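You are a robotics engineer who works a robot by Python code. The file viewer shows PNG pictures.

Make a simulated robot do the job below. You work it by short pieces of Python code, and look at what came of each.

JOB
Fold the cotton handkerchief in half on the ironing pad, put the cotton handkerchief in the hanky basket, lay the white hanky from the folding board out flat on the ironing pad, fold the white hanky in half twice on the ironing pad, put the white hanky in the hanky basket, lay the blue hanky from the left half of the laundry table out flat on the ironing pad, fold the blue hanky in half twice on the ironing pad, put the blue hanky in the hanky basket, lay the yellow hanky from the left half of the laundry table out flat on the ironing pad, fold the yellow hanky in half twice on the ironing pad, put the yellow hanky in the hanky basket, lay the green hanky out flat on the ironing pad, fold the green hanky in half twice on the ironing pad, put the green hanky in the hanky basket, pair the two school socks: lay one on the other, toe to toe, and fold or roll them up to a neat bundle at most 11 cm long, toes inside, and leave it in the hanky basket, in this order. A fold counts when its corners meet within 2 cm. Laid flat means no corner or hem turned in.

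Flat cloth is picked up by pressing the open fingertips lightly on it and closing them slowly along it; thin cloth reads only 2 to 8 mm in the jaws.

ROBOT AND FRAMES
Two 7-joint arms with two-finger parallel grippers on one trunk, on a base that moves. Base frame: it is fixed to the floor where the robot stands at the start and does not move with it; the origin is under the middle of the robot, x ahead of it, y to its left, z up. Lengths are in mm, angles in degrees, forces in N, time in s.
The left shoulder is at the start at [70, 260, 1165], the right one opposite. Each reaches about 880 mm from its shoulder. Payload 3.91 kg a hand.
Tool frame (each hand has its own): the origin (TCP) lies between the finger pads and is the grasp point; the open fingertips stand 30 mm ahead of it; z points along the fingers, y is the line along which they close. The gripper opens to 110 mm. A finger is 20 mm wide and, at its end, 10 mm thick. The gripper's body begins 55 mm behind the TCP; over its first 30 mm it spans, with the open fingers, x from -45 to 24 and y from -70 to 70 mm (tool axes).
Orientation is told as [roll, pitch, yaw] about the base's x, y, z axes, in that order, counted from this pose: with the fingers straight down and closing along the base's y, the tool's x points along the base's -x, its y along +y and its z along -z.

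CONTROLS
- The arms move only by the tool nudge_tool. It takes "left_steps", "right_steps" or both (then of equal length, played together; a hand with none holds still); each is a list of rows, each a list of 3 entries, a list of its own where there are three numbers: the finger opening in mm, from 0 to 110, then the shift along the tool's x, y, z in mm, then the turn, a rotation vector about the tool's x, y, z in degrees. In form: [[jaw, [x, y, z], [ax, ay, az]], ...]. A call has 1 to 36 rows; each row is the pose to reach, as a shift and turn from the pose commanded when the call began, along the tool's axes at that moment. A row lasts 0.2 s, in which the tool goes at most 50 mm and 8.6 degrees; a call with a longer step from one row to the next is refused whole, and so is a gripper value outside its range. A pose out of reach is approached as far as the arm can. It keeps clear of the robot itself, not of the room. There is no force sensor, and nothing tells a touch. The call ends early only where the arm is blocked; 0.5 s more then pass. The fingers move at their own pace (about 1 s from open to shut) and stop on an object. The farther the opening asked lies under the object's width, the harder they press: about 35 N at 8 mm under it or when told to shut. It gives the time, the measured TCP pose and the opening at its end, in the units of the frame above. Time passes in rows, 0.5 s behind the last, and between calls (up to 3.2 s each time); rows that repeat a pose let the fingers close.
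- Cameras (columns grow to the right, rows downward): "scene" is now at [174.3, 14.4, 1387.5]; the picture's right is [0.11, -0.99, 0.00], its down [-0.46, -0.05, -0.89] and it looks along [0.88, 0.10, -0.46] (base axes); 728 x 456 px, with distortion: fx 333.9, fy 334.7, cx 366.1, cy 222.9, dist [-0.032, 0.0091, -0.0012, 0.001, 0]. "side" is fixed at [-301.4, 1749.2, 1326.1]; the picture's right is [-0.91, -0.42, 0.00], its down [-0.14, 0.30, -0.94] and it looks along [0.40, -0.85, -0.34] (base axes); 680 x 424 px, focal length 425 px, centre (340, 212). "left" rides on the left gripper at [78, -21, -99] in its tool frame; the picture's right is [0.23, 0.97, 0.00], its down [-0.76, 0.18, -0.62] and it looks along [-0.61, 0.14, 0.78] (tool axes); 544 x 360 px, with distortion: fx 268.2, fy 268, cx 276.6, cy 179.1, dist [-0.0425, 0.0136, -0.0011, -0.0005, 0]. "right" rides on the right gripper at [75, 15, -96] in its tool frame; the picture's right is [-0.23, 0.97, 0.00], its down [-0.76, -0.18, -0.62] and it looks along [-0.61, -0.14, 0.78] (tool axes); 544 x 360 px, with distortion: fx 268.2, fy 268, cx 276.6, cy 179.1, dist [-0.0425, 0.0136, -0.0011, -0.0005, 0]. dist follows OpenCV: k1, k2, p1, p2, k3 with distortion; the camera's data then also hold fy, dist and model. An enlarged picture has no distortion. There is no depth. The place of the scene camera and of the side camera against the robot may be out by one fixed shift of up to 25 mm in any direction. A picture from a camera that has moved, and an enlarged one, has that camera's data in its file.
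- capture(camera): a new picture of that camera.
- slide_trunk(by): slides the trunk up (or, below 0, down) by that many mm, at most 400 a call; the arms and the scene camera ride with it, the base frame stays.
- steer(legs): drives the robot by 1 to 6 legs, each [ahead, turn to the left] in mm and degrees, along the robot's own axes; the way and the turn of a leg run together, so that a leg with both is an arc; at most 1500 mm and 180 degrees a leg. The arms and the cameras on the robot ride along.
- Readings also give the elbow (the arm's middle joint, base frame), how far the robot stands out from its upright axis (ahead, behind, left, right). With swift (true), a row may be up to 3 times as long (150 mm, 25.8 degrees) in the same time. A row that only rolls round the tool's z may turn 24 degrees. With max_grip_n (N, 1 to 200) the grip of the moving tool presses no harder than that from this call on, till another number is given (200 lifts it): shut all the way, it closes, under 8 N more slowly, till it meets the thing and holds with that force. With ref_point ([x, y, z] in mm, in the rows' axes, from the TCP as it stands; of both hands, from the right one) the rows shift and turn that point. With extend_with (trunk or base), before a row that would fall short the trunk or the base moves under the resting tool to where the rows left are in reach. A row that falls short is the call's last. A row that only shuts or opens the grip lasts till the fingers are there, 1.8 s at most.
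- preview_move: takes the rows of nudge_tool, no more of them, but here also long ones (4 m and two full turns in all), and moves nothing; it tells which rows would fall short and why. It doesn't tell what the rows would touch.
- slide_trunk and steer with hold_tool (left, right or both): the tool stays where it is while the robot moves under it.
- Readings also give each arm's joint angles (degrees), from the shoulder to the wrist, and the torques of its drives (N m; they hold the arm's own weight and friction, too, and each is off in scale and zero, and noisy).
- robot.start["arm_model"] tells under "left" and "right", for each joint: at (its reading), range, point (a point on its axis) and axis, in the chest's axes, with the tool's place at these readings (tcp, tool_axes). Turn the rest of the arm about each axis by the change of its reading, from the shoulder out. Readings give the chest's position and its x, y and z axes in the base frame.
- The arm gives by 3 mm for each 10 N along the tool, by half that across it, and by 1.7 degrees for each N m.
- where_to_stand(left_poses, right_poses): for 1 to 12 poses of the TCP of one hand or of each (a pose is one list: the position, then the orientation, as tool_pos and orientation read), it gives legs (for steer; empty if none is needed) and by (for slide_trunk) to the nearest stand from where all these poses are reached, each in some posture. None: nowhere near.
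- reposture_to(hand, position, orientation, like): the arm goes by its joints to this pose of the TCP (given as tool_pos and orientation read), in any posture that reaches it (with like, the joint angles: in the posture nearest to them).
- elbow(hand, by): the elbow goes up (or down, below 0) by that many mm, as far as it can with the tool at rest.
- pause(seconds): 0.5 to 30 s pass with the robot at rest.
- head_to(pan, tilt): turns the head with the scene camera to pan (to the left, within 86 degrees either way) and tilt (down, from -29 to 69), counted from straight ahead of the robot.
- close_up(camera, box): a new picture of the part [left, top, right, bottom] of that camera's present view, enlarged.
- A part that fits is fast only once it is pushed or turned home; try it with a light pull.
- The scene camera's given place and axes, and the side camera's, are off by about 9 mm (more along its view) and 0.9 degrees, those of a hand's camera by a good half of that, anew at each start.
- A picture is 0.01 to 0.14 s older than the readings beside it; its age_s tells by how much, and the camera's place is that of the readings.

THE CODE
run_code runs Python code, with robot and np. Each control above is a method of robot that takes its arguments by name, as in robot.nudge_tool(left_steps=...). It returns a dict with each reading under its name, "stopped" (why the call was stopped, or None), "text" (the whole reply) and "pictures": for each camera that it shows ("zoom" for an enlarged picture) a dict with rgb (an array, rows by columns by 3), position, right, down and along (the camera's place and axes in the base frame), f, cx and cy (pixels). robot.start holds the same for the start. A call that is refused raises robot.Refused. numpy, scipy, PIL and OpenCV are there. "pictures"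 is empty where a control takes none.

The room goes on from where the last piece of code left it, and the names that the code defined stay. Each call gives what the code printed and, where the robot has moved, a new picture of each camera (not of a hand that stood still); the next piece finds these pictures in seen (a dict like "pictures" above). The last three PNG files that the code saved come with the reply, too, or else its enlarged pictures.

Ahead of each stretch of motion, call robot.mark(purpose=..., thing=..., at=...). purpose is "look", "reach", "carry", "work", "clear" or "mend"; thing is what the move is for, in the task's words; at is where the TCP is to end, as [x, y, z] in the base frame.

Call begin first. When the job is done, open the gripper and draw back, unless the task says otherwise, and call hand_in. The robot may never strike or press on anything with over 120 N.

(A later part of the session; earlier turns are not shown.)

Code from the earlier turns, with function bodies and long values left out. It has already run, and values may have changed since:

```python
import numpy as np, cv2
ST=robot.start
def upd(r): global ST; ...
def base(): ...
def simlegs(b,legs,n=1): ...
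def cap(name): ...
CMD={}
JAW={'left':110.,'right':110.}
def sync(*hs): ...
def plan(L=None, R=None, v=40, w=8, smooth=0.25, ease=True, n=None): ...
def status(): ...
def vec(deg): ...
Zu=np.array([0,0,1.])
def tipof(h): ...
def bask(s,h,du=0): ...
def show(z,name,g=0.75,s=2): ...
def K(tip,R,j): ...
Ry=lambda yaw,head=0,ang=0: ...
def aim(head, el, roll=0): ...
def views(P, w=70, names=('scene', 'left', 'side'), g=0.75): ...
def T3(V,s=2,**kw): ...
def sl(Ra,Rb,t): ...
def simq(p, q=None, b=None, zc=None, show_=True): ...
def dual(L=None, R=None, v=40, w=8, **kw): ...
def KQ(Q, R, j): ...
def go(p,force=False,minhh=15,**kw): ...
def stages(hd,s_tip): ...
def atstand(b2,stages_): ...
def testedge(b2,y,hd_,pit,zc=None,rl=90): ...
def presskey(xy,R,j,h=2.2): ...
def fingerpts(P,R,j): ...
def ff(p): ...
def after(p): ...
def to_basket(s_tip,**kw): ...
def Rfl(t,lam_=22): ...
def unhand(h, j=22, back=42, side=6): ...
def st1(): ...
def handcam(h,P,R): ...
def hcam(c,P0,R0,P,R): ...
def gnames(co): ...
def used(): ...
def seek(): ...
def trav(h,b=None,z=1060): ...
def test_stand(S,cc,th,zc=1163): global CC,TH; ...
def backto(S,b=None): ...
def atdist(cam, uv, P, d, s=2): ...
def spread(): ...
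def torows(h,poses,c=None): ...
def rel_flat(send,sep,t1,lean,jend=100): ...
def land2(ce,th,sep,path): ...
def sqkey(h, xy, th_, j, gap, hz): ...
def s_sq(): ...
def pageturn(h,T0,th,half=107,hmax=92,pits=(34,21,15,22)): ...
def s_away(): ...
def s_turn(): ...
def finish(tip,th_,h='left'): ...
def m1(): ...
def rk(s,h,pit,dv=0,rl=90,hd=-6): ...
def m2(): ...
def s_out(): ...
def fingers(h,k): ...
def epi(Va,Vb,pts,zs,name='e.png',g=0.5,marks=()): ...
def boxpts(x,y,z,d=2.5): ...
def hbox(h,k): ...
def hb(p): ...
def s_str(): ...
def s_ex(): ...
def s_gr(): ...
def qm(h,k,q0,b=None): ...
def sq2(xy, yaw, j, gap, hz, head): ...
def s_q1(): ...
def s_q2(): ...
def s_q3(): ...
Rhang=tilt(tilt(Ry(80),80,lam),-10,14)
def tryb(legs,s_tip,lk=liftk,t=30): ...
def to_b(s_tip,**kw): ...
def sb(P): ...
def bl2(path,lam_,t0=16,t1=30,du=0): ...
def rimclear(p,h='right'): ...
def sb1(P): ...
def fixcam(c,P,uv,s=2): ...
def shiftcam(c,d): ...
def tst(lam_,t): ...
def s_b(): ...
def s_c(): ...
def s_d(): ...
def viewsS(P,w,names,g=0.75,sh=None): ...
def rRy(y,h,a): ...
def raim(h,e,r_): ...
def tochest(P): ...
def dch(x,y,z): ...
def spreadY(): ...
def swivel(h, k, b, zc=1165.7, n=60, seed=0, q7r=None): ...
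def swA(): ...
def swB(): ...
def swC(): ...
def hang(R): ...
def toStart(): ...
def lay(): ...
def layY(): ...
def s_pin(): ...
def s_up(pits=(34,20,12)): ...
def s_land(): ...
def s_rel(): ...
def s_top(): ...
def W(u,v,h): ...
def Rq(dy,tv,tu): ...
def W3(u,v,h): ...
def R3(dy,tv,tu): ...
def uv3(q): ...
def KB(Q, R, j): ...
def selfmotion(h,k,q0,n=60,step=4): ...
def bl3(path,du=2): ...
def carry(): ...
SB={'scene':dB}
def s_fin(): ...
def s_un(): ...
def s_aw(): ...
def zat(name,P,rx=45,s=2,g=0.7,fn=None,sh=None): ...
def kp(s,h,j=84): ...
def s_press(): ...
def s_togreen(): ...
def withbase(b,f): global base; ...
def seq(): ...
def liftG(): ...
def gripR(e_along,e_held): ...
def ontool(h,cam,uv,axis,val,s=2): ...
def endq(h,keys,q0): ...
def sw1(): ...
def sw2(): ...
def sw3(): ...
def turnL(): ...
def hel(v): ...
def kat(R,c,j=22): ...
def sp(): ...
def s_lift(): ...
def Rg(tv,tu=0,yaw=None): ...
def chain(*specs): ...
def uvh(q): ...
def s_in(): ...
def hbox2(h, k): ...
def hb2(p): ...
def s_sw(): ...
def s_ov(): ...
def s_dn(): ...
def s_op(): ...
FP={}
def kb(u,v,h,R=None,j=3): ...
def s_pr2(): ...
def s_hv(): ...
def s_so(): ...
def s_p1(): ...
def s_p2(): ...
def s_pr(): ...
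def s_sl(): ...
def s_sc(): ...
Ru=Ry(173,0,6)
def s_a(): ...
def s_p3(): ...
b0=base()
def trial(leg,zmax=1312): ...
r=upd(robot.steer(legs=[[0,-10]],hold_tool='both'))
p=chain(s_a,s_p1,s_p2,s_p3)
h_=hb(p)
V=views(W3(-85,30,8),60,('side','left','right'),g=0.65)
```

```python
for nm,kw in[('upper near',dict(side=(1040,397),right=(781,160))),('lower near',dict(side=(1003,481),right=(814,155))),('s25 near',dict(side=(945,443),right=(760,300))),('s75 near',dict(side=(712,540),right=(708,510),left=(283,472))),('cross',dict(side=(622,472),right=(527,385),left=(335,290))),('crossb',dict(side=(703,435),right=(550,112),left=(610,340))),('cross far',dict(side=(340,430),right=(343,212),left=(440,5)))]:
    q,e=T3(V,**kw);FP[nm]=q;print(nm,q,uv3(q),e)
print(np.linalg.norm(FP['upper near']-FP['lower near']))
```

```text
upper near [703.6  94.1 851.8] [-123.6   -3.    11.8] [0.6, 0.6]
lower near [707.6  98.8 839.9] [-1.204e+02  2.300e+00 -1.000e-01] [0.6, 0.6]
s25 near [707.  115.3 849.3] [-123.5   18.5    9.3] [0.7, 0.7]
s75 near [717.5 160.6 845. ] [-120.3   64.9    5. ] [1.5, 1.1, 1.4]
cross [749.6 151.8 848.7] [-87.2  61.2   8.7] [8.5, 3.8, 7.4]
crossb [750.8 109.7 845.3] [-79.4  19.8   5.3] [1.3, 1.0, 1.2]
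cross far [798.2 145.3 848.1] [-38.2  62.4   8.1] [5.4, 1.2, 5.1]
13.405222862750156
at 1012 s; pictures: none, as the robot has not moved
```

```python
def s_pr(): return dual(L=[presskey((775,143),Ru,38,16),presskey((775,142),Ru,38,1.4)],R=[KQ((622,120,852),aim(30,-50,90),48)],v=14)
def s_sl(): return dual(L=[presskey((742,142.5),Ry(178.5,0,4),38,1.4),presskey((710,143),Ry(184,0,1),38,1.4)],R=[KQ((606,126,842),aim(30,-49,90),48)],v=9)
p=chain(s_pr,s_sl);print(hb(p));simq(p)
robot.mark(purpose='reach',thing='green hanky (folded)',at=[775,142,872])
go(s_pr(),minhh=5)
robot.mark(purpose='carry',thing='green hanky (folded): slide it to the front edge of the pad',at=[710,143,872])
go(s_sl(),minhh=5)
V=views(np.array([670,142,845.]),w=75,names=('side','right','left'),g=0.6)
```

```text
nearest at end [664. 135. 926.] [641. 131. 907.]
[46, 51, 57, 58, 59, 57, 53, 48, 44, 40, 36, 33, 30, 29]
   right margin [71, 23, 34, 23, 14, 68, 77] err 0.1
   left margin [69, 12, 25, 48, 13, 93, 134] err 0.4
left {'wall': 602, 'back': 377, 'shelf': 319, 'top': 77, 'err': 0} end q [  97.  -11. -122.   50.  -65.   22.  -37.] elbow [ 550.  275. 1194.]
right {'wall': 279, 'back': 553, 'shelf': 373, 'top': 105, 'err': 0} end q [  97.    4. -111.  120.  -67.  -44.   89.] elbow [ 603. -140. 1202.]
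5 rows; every row is in reach
left [771.5 142.6 873.9] [-0.6, 6.2, 173.0] gap 38.2 err [-0.4  0.6  1.6] 0.3 q [97, -11, -122, 50, -65, 21, -37] tq [24.5, 1.63, 4.86, -2.27] elb [550.0, 278.0, 1195.0]
right [620.2 118.9 891. ] [-40.2, -0.1, 120.1] gap 48.4 err [-1.  -0.7  0.6] 0.2 q [97, 4, -111, 120, -68, -44, 89] tq [19.68, 0.27, 6.36, -0.81] elb [603.0, -142.0, 1201.0]
t 1013.1 chest [131.9, 71.7, 1163.7]
left {'wall': 596, 'back': 381, 'shelf': 338, 'top': 78, 'err': 0} end q [  97.   -4. -113.   67.  -71.   15.  -19.] elbow [ 553.  317. 1200.]
right {'wall': 285, 'back': 554, 'shelf': 377, 'top': 105, 'err': 0} end q [  96.    1. -113.  121.  -70.  -47.   95.] elbow [ 600. -119. 1194.]
9 rows; every row is in reach
left [709.7 142.2 873.2] [0.2, 1.4, -175.9] gap 38.2 err [ 0.2 -0.8  1.6] 0.4 q [98, -4, -112, 67, -71, 14, -19] tq [23.91, 0.7, 6.3, -0.9] elb [554.0, 318.0, 1201.0]
right [604.7 124.1 880.3] [-40.6, 0.1, 120.1] gap 48.4 err [ 0.1 -1.1 -0.1] 0.4 q [97, 0, -114, 121, -70, -46, 95] tq [19.78, 0.8, 6.16, -0.51] elb [601.0, -119.0, 1198.0]
t 1015.2 chest [132.4, 71.6, 1163.3]
at 1015 s; pictures: scene, right, left, side, v_side.png, v_right.png, v_left.png
```

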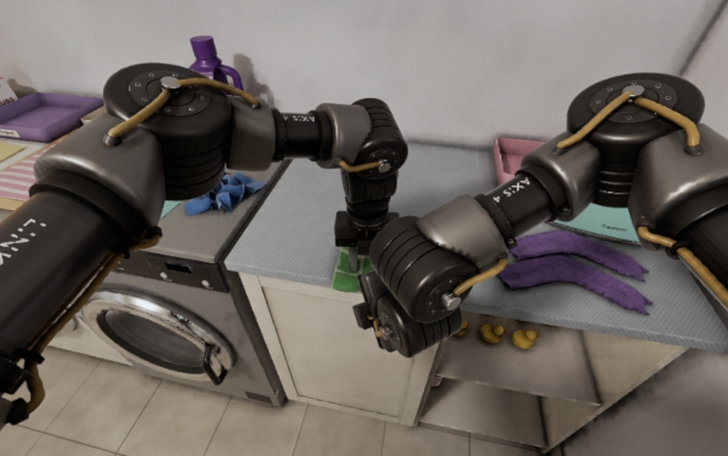

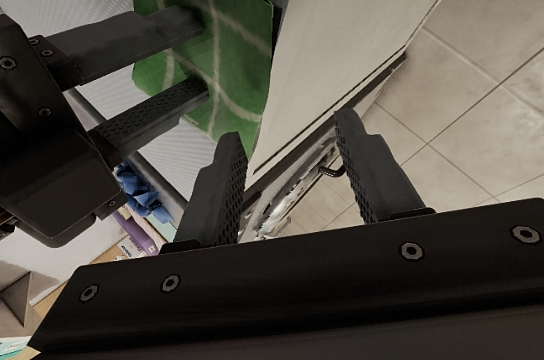

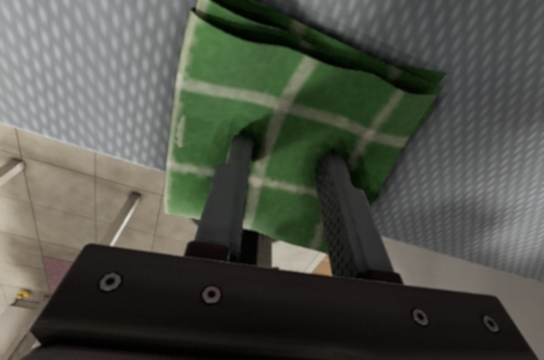

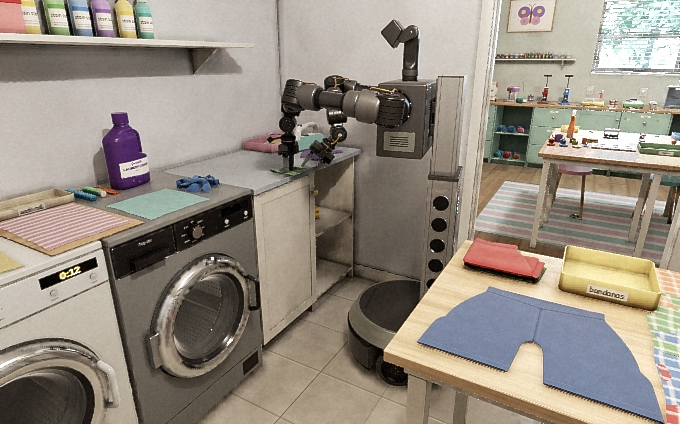

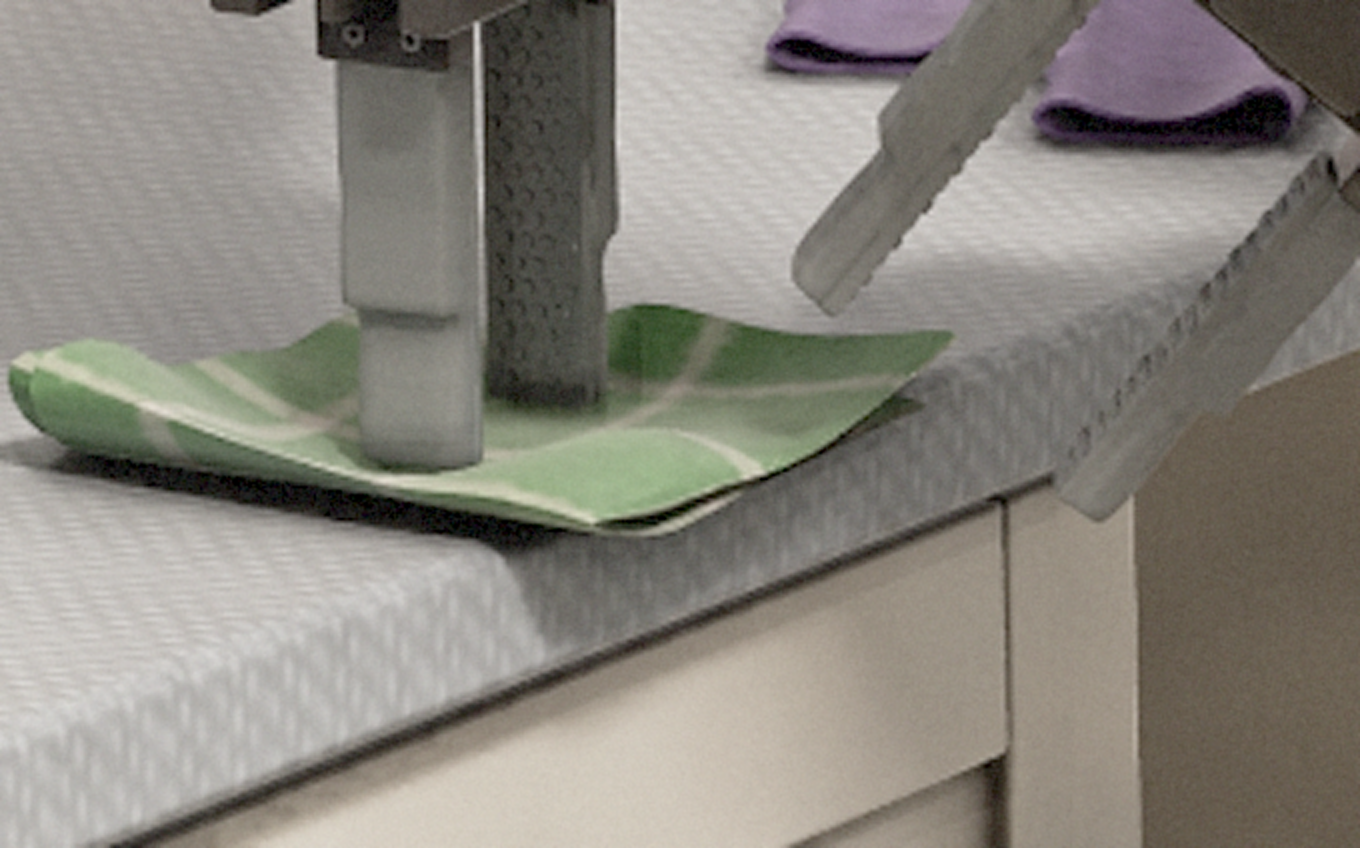

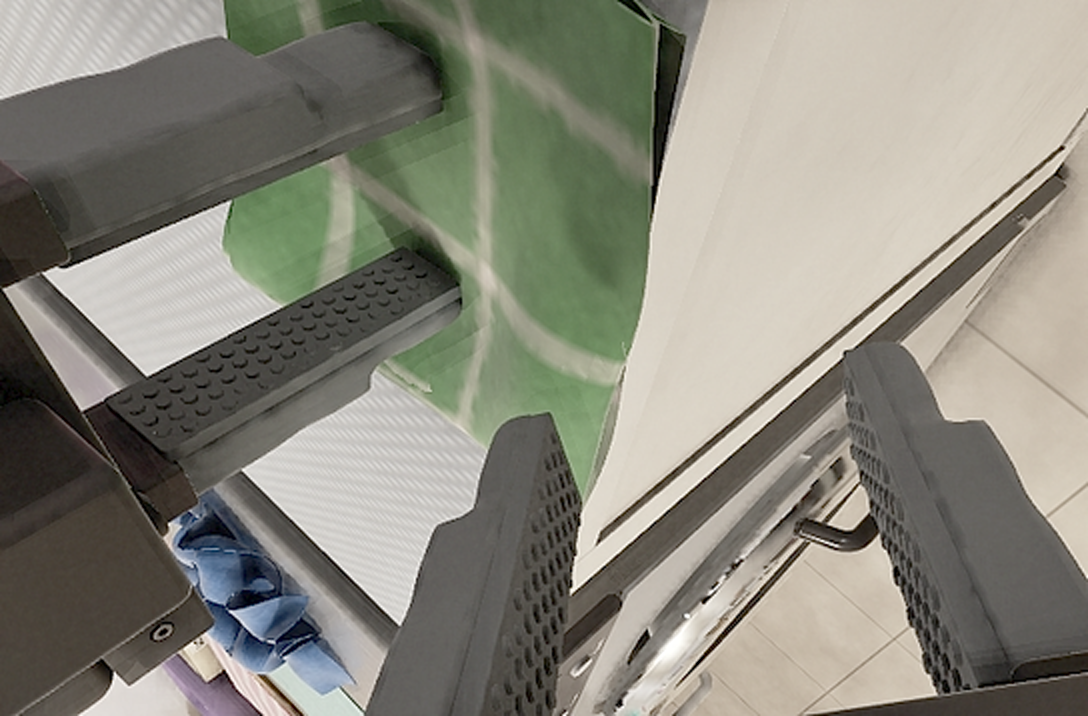

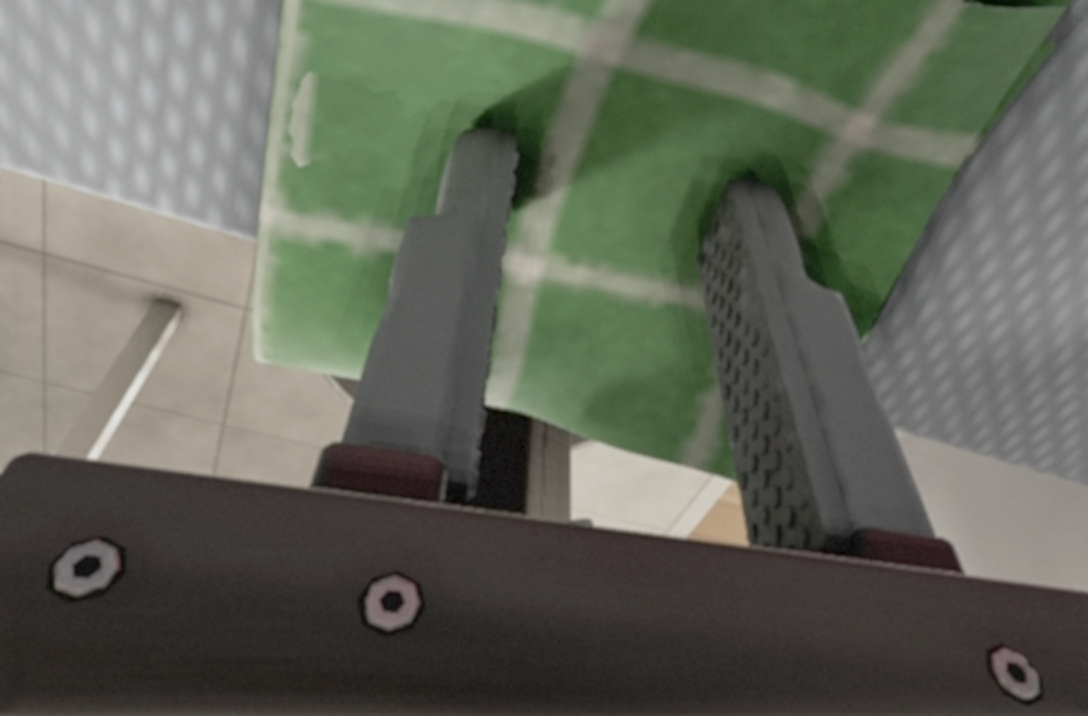

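```python
for nm,kw in[('s25',dict(right=(645,178),left=(692,462),side=(888,380))),('s75',dict(right=(620,372),side=(752,472))),('fold end',dict(left=(257,360),side=(597,522))),('top corner',dict(right=(658,22),side=(952,333))),('low corner',dict(side=(922,405),right=(686,36)))]:
    q,e=T3(V,**kw);print(nm,q,e)
hd=29;Rk=aim(hd,-41,90)
ks=[KQ((638,135,830),Rk,44),KQ((659,145,831),Rk,38),KQ((661,146,838),Rk,32),KQ((662.5,147,846),Rk,26),KQ((667,149,851),Rk,20)]
kl=[presskey((710.5,143),Ry(184,180,a),38,1.5) for a in(6,10,11,11,11)]
p=plan(L=kl,R=ks,v=13,w=6,smooth=0.15)
print(hb(p),hb2(p),ff(p));simq(p)
```

```text
s25 [650.4 103.  849.4] [1.8, 1.4, 1.2]
s75 [651.4 151.4 843.4] [0.7, 0.7]
fold end [653.4 200.6 846.8] [0.6, 0.6]
top corner [649.9  80.9 852.6] [1.1, 1.1]
low corner [653.1  87.  840.4] [1.0, 1.0]
nearest at end [701. 161. 871.] [687. 154. 874.]
nearest at end [-34. -63.  31.] [-48. -72.  34.]
[30, 30, 31, 21, 14, 17, 16] [33.2, 33.0, 31.1, 20.6, 13.6, 17.1, 16.4] [49, 41, 34, 24, 16, 21, 20]
   left margin [73, 8, 22, 39, 7, 75, 136] err 0.5
   right margin [74, 23, 31, 24, 15, 58, 77] err 0.5
at 1015 s; pictures: none, as the robot has not moved
```

```python
ks=[KQ((638,133,830),Rk,44),KQ((659,143,831),Rk,38),KQ((661,144,838),Rk,32),KQ((663,145,846),Rk,26),KQ((669,147,851),Rk,20)]
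p=plan(L=kl,R=ks,v=13,w=6,smooth=0.15);print(hb(p))
robot.mark(purpose='reach',thing='green hanky (folded): grip its overhanging edge',at=[float(x) for x in p['right'][-1][0].round(0)])
go(p,minhh=-10)
V=views(np.array([665,148,855.]),w=50,names=('side','right'),g=0.6)
```

```text
nearest at end [701. 161. 871.] [687. 154. 874.]
[30, 30, 31, 21, 15, 17, 16]
left {'wall': 587, 'back': 408, 'shelf': 333, 'top': 77, 'err': 0} end q [  96.  -15. -125.   41.  -77.   39.  -36.] elbow [ 545.  248. 1182.]
right {'wall': 285, 'back': 552, 'shelf': 381, 'top': 65, 'err': 0} end q [  94.    4. -115.  113.  -58.  -54.   80.] elbow [ 604. -139. 1178.]
7 rows; every row is in reach
left [715.7 142.8 874.3] [-0.6, -10.9, -175.9] gap 38.2 err [-0.5 -0.2  1.4] 0.2 q [98, -15, -128, 45, -72, 42, -31] tq [24.91, 1.0, 3.36, -2.68] elb [546.0, 254.0, 1193.0]
right [654.5 138.4 878.6] [-49.0, 0.1, 119.1] gap 20.5 err [-0.4 -0.8  0.4] 0.1 q [94, 4, -114, 114, -59, -54, 80] tq [20.29, 0.22, 6.61, -0.14] elb [605.0, -141.0, 1176.0]
t 1017.2 chest [132.1, 71.5, 1163.5]
at 1017 s; pictures: scene, right, left, side, v_side.png, v_right.png
```

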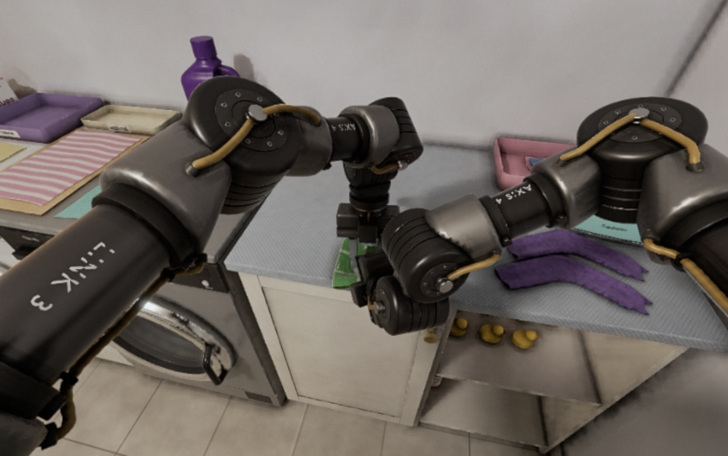

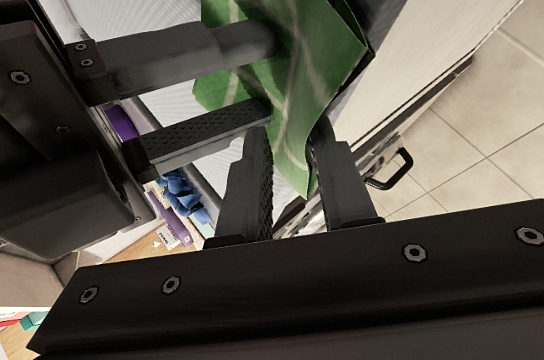

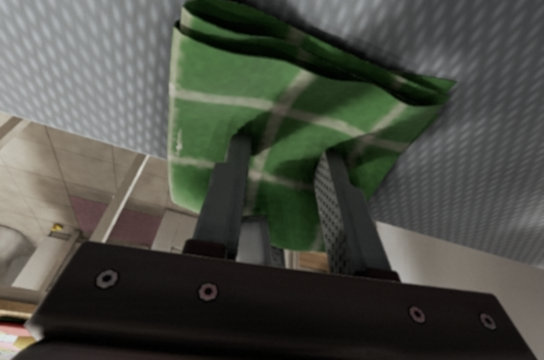

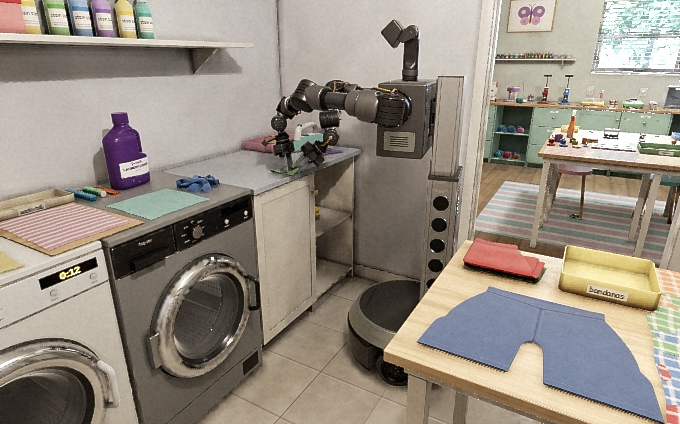

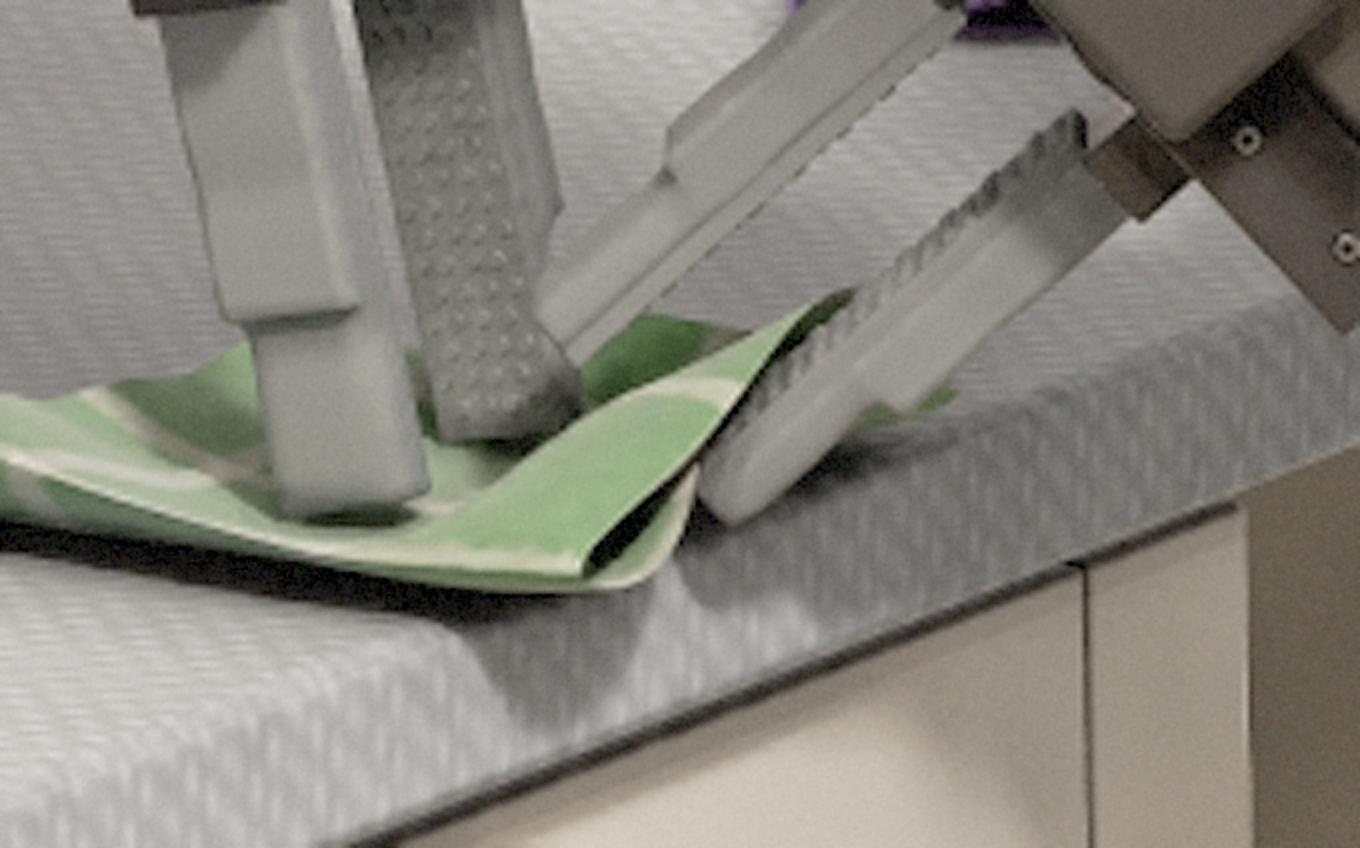

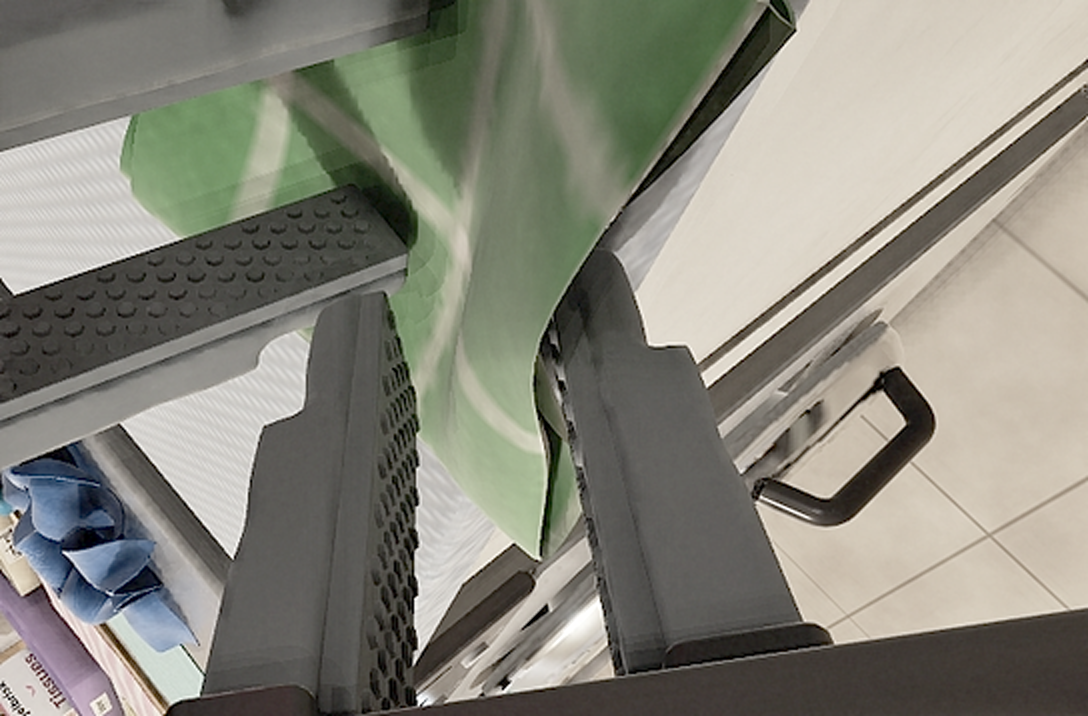

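```python
P_,R_=CMD['right'];bk=-vec(hd);f=R_[:,2]
rows=[(P_+bk*3-Zu*1+f*3,R_,9),(P_+bk*6-Zu*3+f*4,R_,0)]
tl=tipof('left');kt=trav('left');Rl=CMD['left'][1]
p=chain(lambda:{'right':rows},lambda:plan(L=[K(tl+np.array([10,10,30]),Rl,38),K((715,255,960),sl(Rl,kt[1],0.45),38),kt],v=45))
print(hb(p));simq(p);print([hbox2('right',k)[:,2].min().round(1) for k in rows])
robot.mark(purpose='reach',thing='green hanky (folded): close on its edge',at=[float(x) for x in rows[-1][0].round(0)])
go(p,minhh=-10)
V=views(np.array([700,145,850.]),w=75,names=('side','right'),g=0.6)
```

```text
nearest at end [ 563.  305. 1062.] [598. 159. 998.]
[20, 21, 25, 36, 49, 63, 76, 83, 87, 89, 90, 92, 97, 104, 115, 126, 137, 149, 160, 164]
   right margin [77, 27, 32, 31, 26, 60, 92] err 0.0
   left margin [65, 8, 16, 10, 2, 69, 50] err 0.2
[np.float64(844.6), np.float64(844.5)]
right {'wall': 284, 'back': 552, 'shelf': 387, 'top': 69, 'err': 0} end q [  93.    4. -115.  113.  -58.  -55.   80.] elbow [ 605. -141. 1170.]
left {'wall': 588, 'back': 402, 'shelf': 295, 'top': 77, 'err': 0} end q [105.  52. -72. 134. -82.   9. 122.] elbow [ 394.  638. 1241.]
20 rows; every row is in reach
left [ 567.1  341.3 1086. ] [5.6, -29.6, -50.6] gap 38.2 err [-0.1  0.3  0. ] 0.3 q [117, 53, -88, 134, -71, 8, 123] tq [17.33, -4.48, 7.49, -1.68] elb [374.0, 641.0, 1278.0]
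right [652.2 137.1 873.6] [-49.3, -0.3, 119.0] gap 2.8 err [-0.1 -0.7  1. ] 0.4 q [93, 4, -115, 114, -58, -56, 80] tq [19.2, -0.38, 5.77, 0.27] elb [605.0, -143.0, 1170.0]
t 1021.7 chest [132.4, 71.9, 1163.0]
at 1022 s; pictures: scene, right, left, side, v_side.png, v_right.png
```

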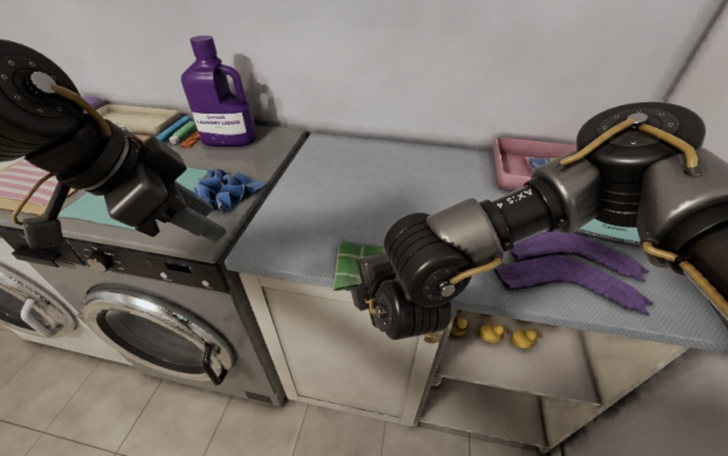

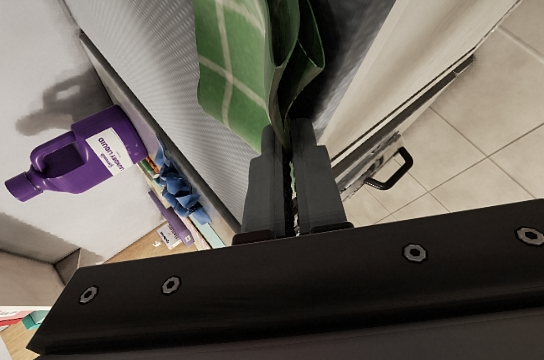

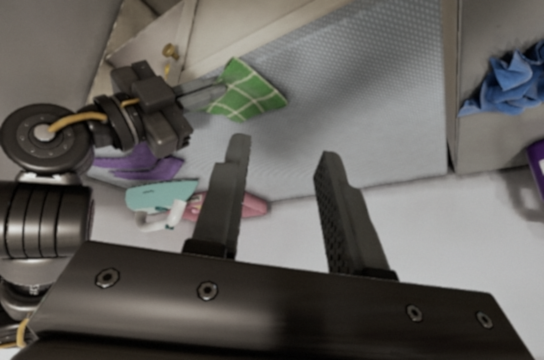

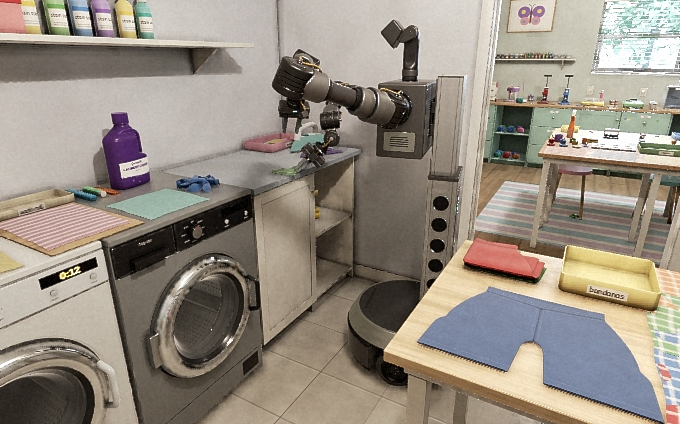

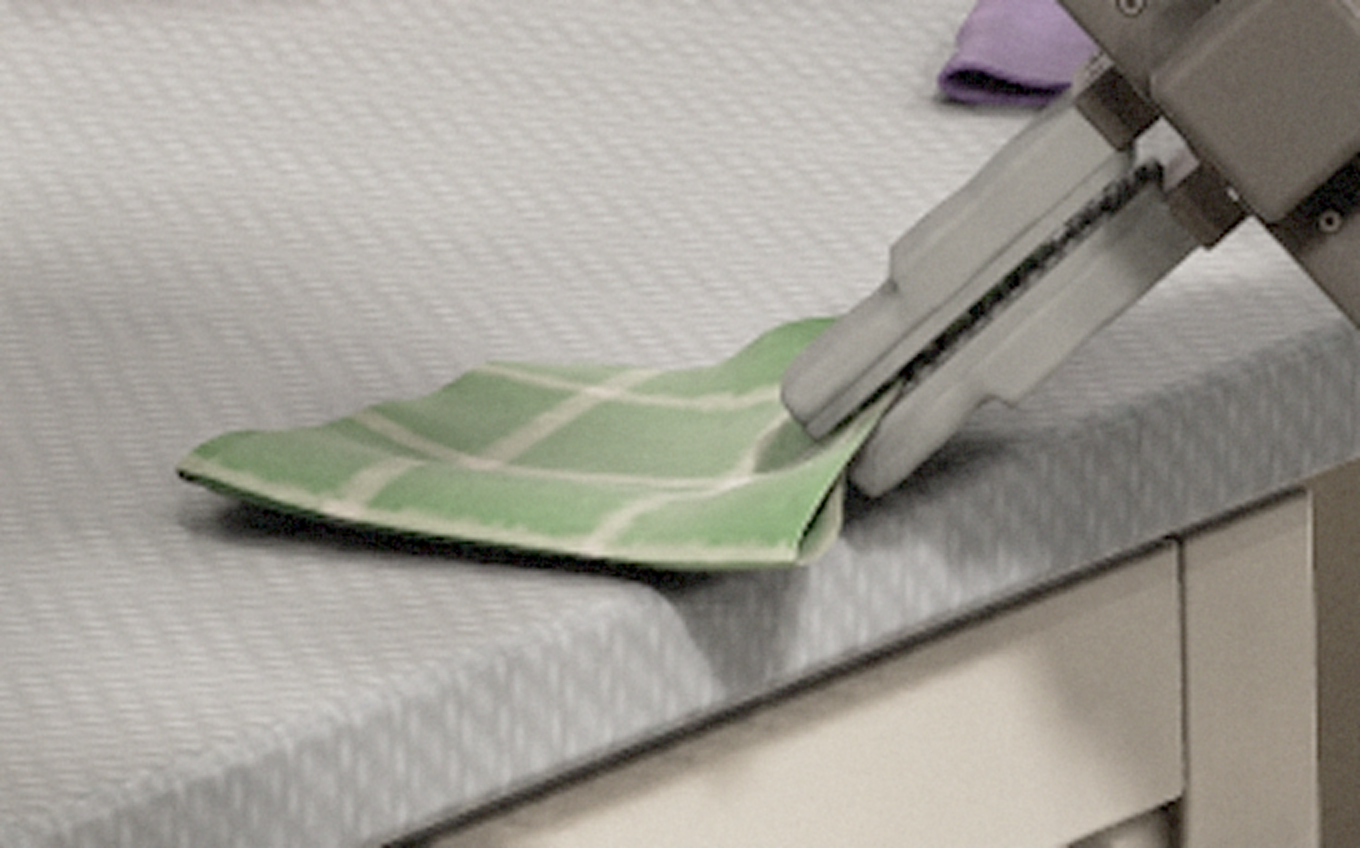

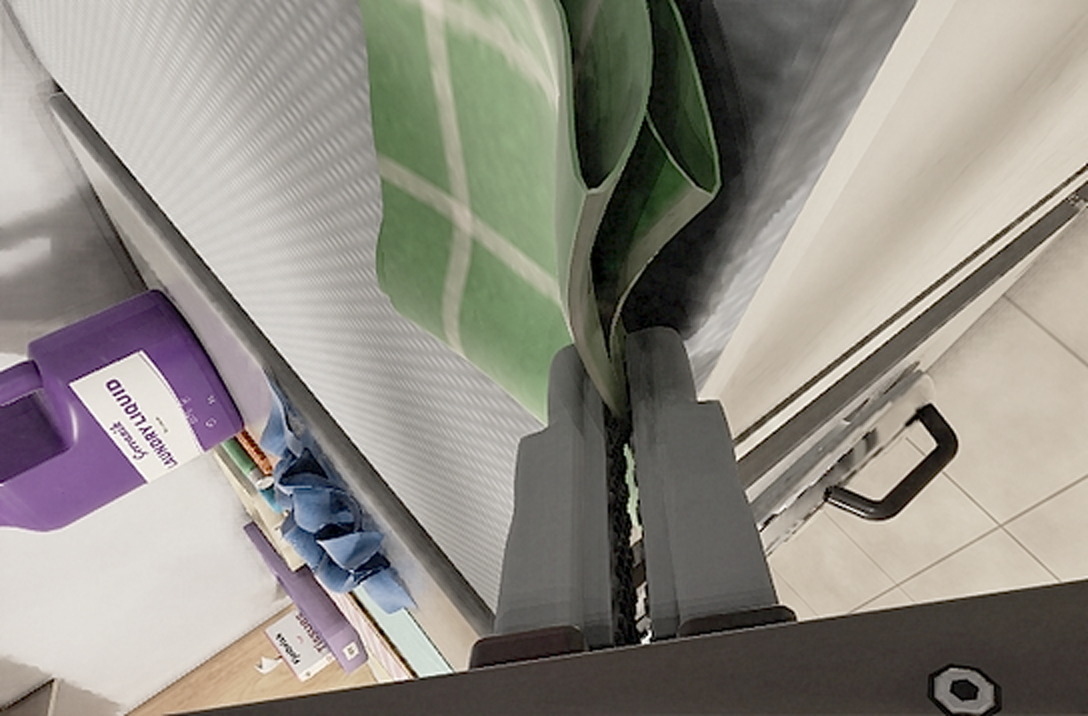

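```python
def bl3(path,du=2,lm=29): return bl2(path,lm,t0=24,t1=33,du=du)
liftk=[K((678,148,887),aim(hd,-50,90),0),K((715,140,955),sl(aim(hd,-50,90),Rhang,0.7),0),K((755,95,1020),Rhang,0)]
for legs in([[224,16]],[[224,18]]):
    sv2=dict(CMD),dict(JAW),{h:ST[h+'_joint angles'] for h in CMD}
    try:
        p=plan(R=liftk,v=35);q=simq(p,show_=False);after(p);ST['right_joint angles']=q['right']
        b2=simlegs(base(),legs)[-1];print('====',b2.round(0))
        k0=bl3([(290,146,0)])[0];t1_=k0[0]+30*k0[1][:,2]
        def carry(): R0_=CMD['right'][1];return plan(R=[K((1055,-105,1048),sl(R0_,k0[1],0.5),0),K(t1_+np.array([-8,90,42]),sl(R0_,k0[1],0.88),0),k0],v=42)
        lb=bl3([(276,125,0.0),(264,115,0.05),(244,108,0.15),(218,94,0.35),(189,72,0.6),(168,60,0.8),(155,50,0.95),(151,43,1)])
        atstand(b2,[('carry',carry),('land',lambda:plan(R=lb+[K(bask(145,39,2),Rfl(42,25),0)],v=22))])
    finally:
        CMD.update(sv2[0]);JAW.update(sv2[1])
        for h in CMD: ST[h+'_joint angles']=sv2[2][h]
```

```text
==== [349. 124.  22.]
carry 20 rows, hh 256
right {'wall': 58, 'back': 109, 'shelf': 74, 'top': 174, 'err': 0} end q [ 126.   79. -121.   72.  -73.  -25.   96.] elbow [ 728. -399. 1208.]
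   right margin [39, 45, 26, 32, 0, 90, 67] err 0.5
land 11 rows, hh 695
right {'wall': 65, 'back': 62, 'shelf': 194, 'top': 54, 'err': 0} end q [ 102.   49. -129.   68.  -80.  -21.  112.] elbow [ 855. -246. 1201.]
   right margin [46, 68, 18, 66, 4, 90, 60] err 0.4
==== [348. 128.  24.]
carry 21 rows, hh 256
right {'wall': 58, 'back': 109, 'shelf': 74, 'top': 174, 'err': 0} end q [ 136.   82. -131.   72.  -73.  -25.   95.] elbow [ 728. -395. 1205.]
   right margin [29, 45, 16, 30, 0, 90, 67] err 0.5
land 11 rows, hh 714
right {'wall': 65, 'back': 62, 'shelf': 193, 'top': 54, 'err': 0} end q [ 107.   51. -138.   71.  -77.  -18.  114.] elbow [ 858. -239. 1214.]
   right margin [35, 65, 9, 67, 7, 90, 58] err 0.4
at 1022 s; pictures: none, as the robot has not moved
```

```python
legs=[[224,16]]
robot.mark(purpose='carry',thing='green hanky (folded)',at=[float(x) for x in K(bask(150,39,2),Rfl(42,25),0)[0].round(0)])
go(plan(R=liftk,v=35))
upd(robot.steer(legs=legs));sync();print(base())
upd(robot.head_to(pan=-48,tilt=36))
V=viewsS(bask(180,10),140,('scene','side'),0.7,SB)
Vh=views(tipof('right')-Zu*55,90,('left',))
```

```text
right {'wall': 210, 'back': 442, 'shelf': 309, 'top': 77, 'err': 0} end q [107.  19. -94.  92. -65.   2.  89.] elbow [ 588. -242. 1266.]
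9 rows; every row is in reach
left [ 567.2  341.  1086. ] [5.7, -29.6, -50.8] gap 38.2 err [-0.  0.  0.] 0.1 q [117, 53, -88, 134, -71, 8, 123] tq [16.75, -4.93, 7.08, -2.33] elb [374.0, 641.0, 1278.0]
right [ 746.    81.5 1046.2] [-15.5, -25.4, 87.1] gap 2.6 err [-0.3 -1.7  0. ] 0.4 q [107, 20, -95, 93, -64, 3, 89] tq [23.16, -0.19, 7.68, -2.66] elb [587.0, -245.0, 1268.0]
t 1023.9 chest [132.5, 71.6, 1163.7]
[353.8        126.1         21.70884773]
at 1029 s; pictures: scene, right, left, side, v_scene.png, v_side.png, v_left.png
```

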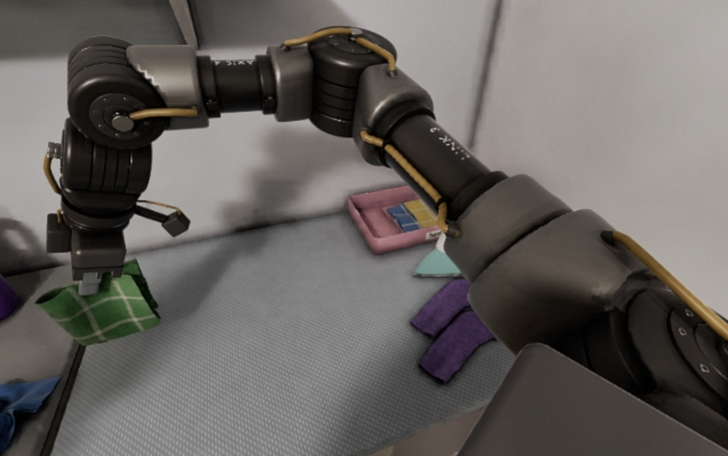

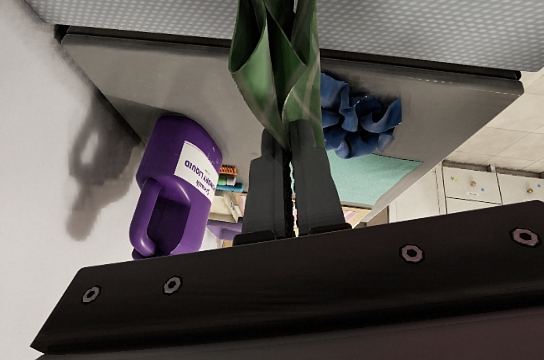

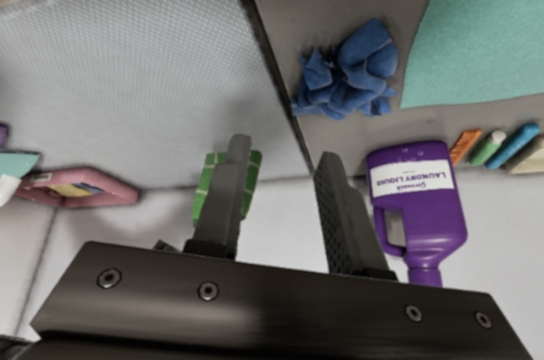

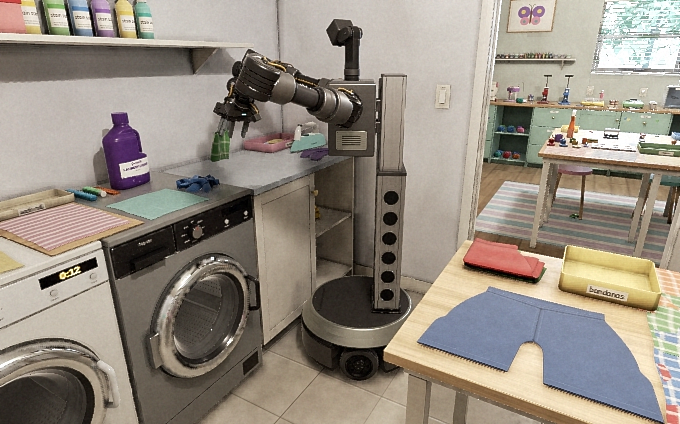

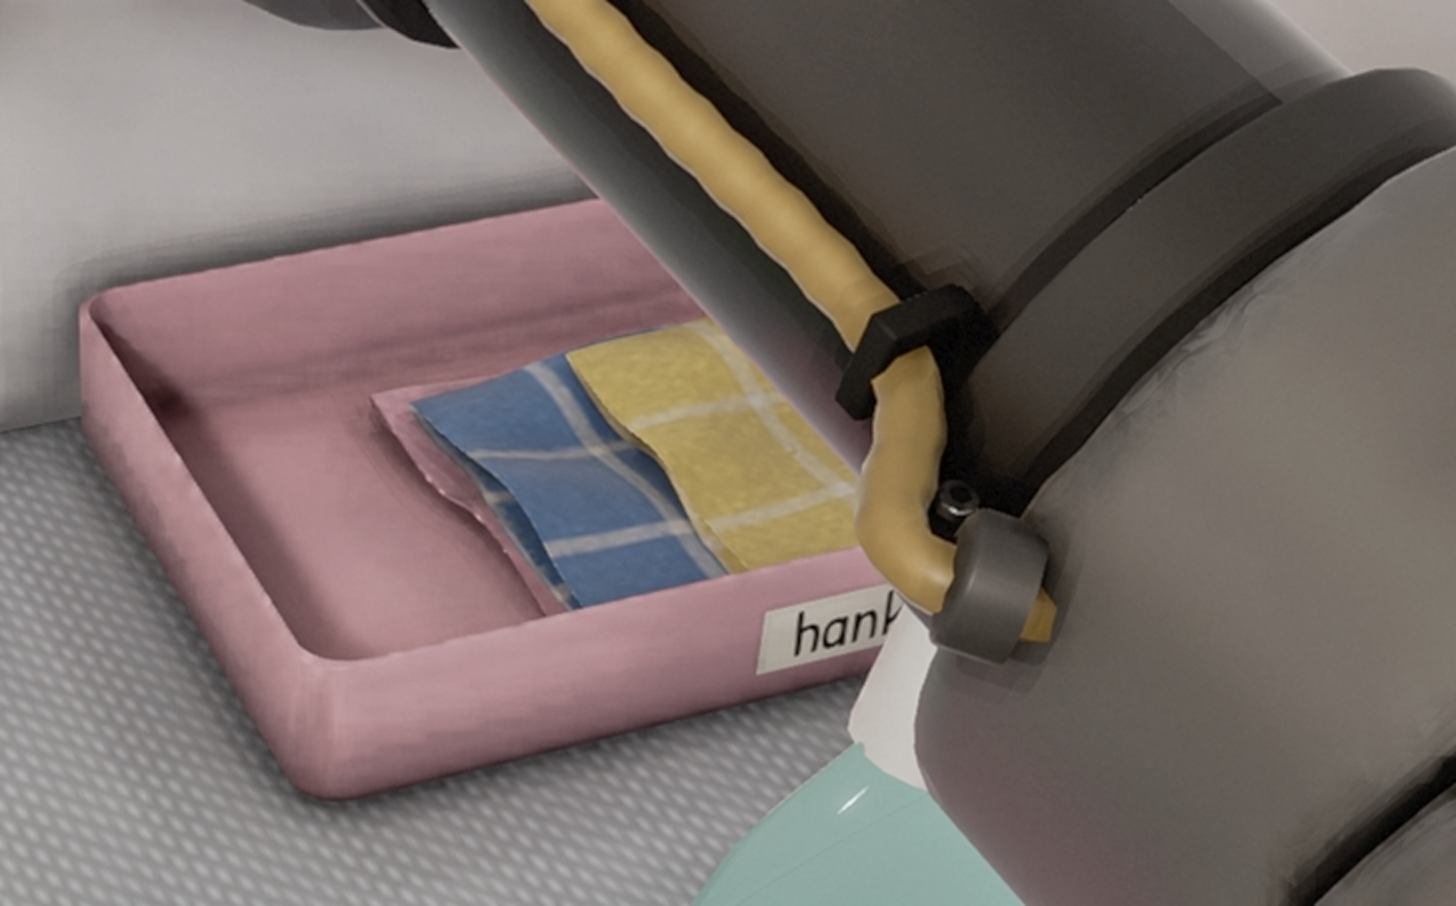

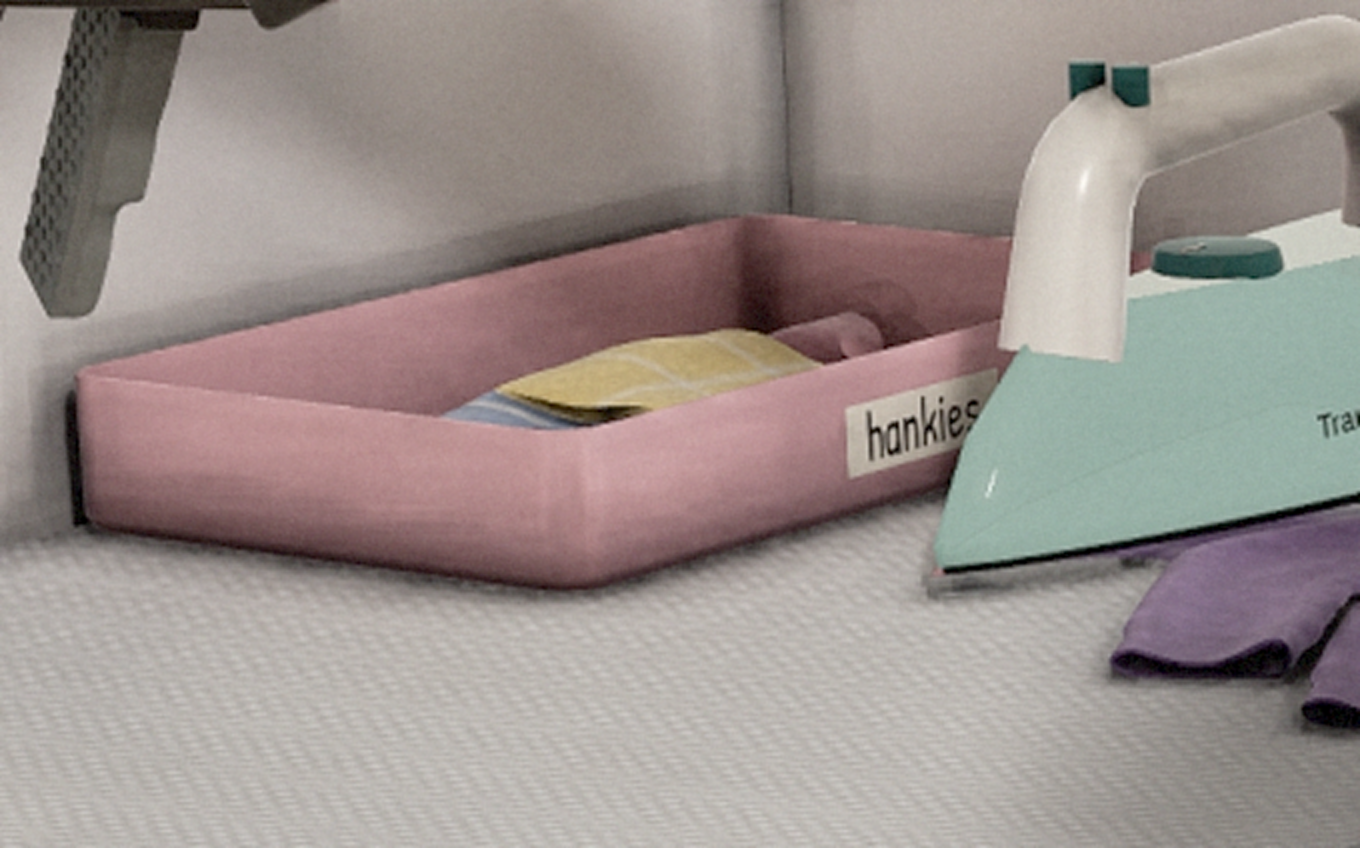

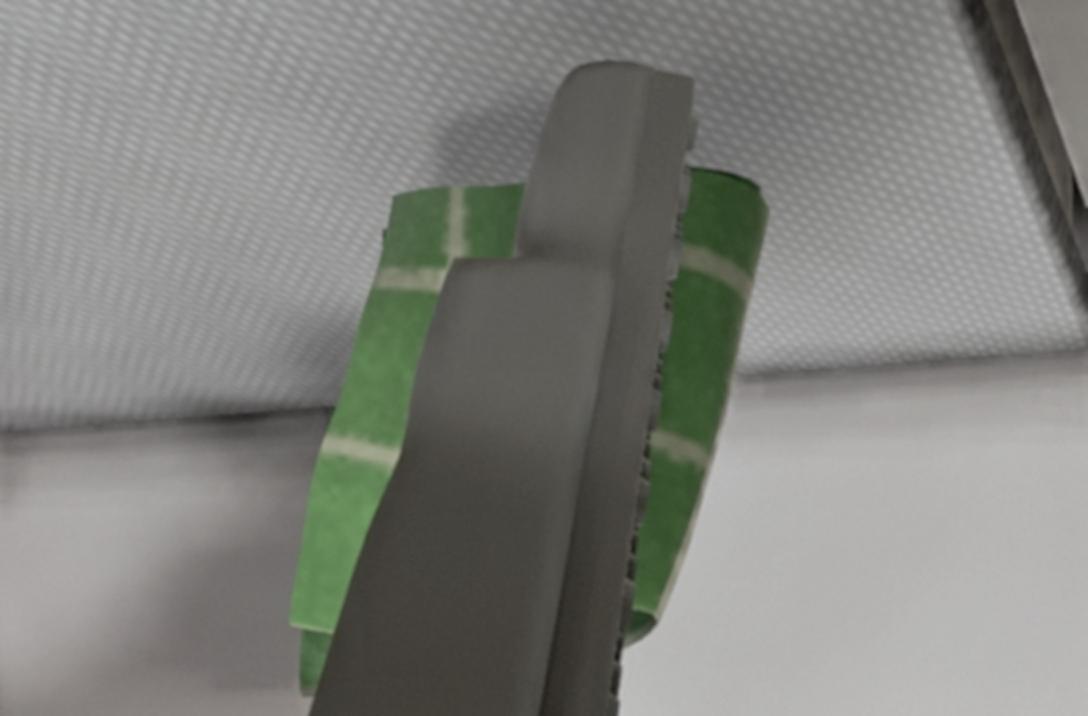

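```python
k0=bl3([(274,148,0)])[0];t1_=k0[0]+30*k0[1][:,2]
def carry(): R0_=CMD['right'][1];return plan(R=[K((1055,-95,1050),sl(R0_,k0[1],0.5),0),K(t1_+np.array([-8,88,40]),sl(R0_,k0[1],0.88),0),k0],v=42)
p=carry();print(rimclear(p));simq(p)
# clearance of the hanging cloth over the rim
print([sb1(k[0]+30*k[1][:,2]).round(0).tolist() for k in p['right'][8:]])
go(p)
V=viewsS(tipof('right')-Zu*80,105,('scene','side'),0.7,SB)
show(cap('right'),'r.png',0.6,2)
```

```text
[375, 343, 313, 288, 265, 246, 233, 223, 197, 175, 157, 146, 144, 146, 146, 146, 144, 135, 126, 114]
   right margin [38, 45, 24, 32, 0, 90, 66] err 0.4
[[-140.0, -87.0, 202.0], [-99.0, -74.0, 204.0], [-58.0, -62.0, 204.0], [-17.0, -52.0, 202.0], [26.0, -44.0, 200.0], [68.0, -36.0, 197.0], [109.0, -28.0, 194.0], [151.0, -20.0, 190.0], [192.0, -12.0, 183.0], [231.0, -5.0, 168.0], [261.0, -0.0, 154.0], [274.0, 2.0, 148.0]]
right {'wall': 67, 'back': 109, 'shelf': 72, 'top': 176, 'err': 0} end q [ 127.   79. -123.   75.  -75.  -25.  100.] elbow [ 733. -397. 1212.]
20 rows; every row is in reach
left [ 695.8  504.6 1085.7] [5.7, -29.6, -34.7] gap 38.2 err [-0.9 -1.   0.7] 0.1 q [117, 53, -88, 134, -71, 8, 122] tq [16.13, -3.76, 7.13, -1.81] elb [427.0, 739.0, 1278.0]
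right [1077.6 -437.5 1014.3] [-26.9, -26.4, 8.0] gap 2.6 err [-1.3 -1.1 -0.7] 0.1 q [128, 79, -124, 75, -74, -25, 100] tq [12.44, -15.29, 7.3, -0.96] elb [732.0, -398.0, 1211.0]
t 1033.0 chest [353.0, 124.9, 1163.1]
at 1034 s; pictures: scene, right, side, v_scene.png, v_side.png, r.png
```

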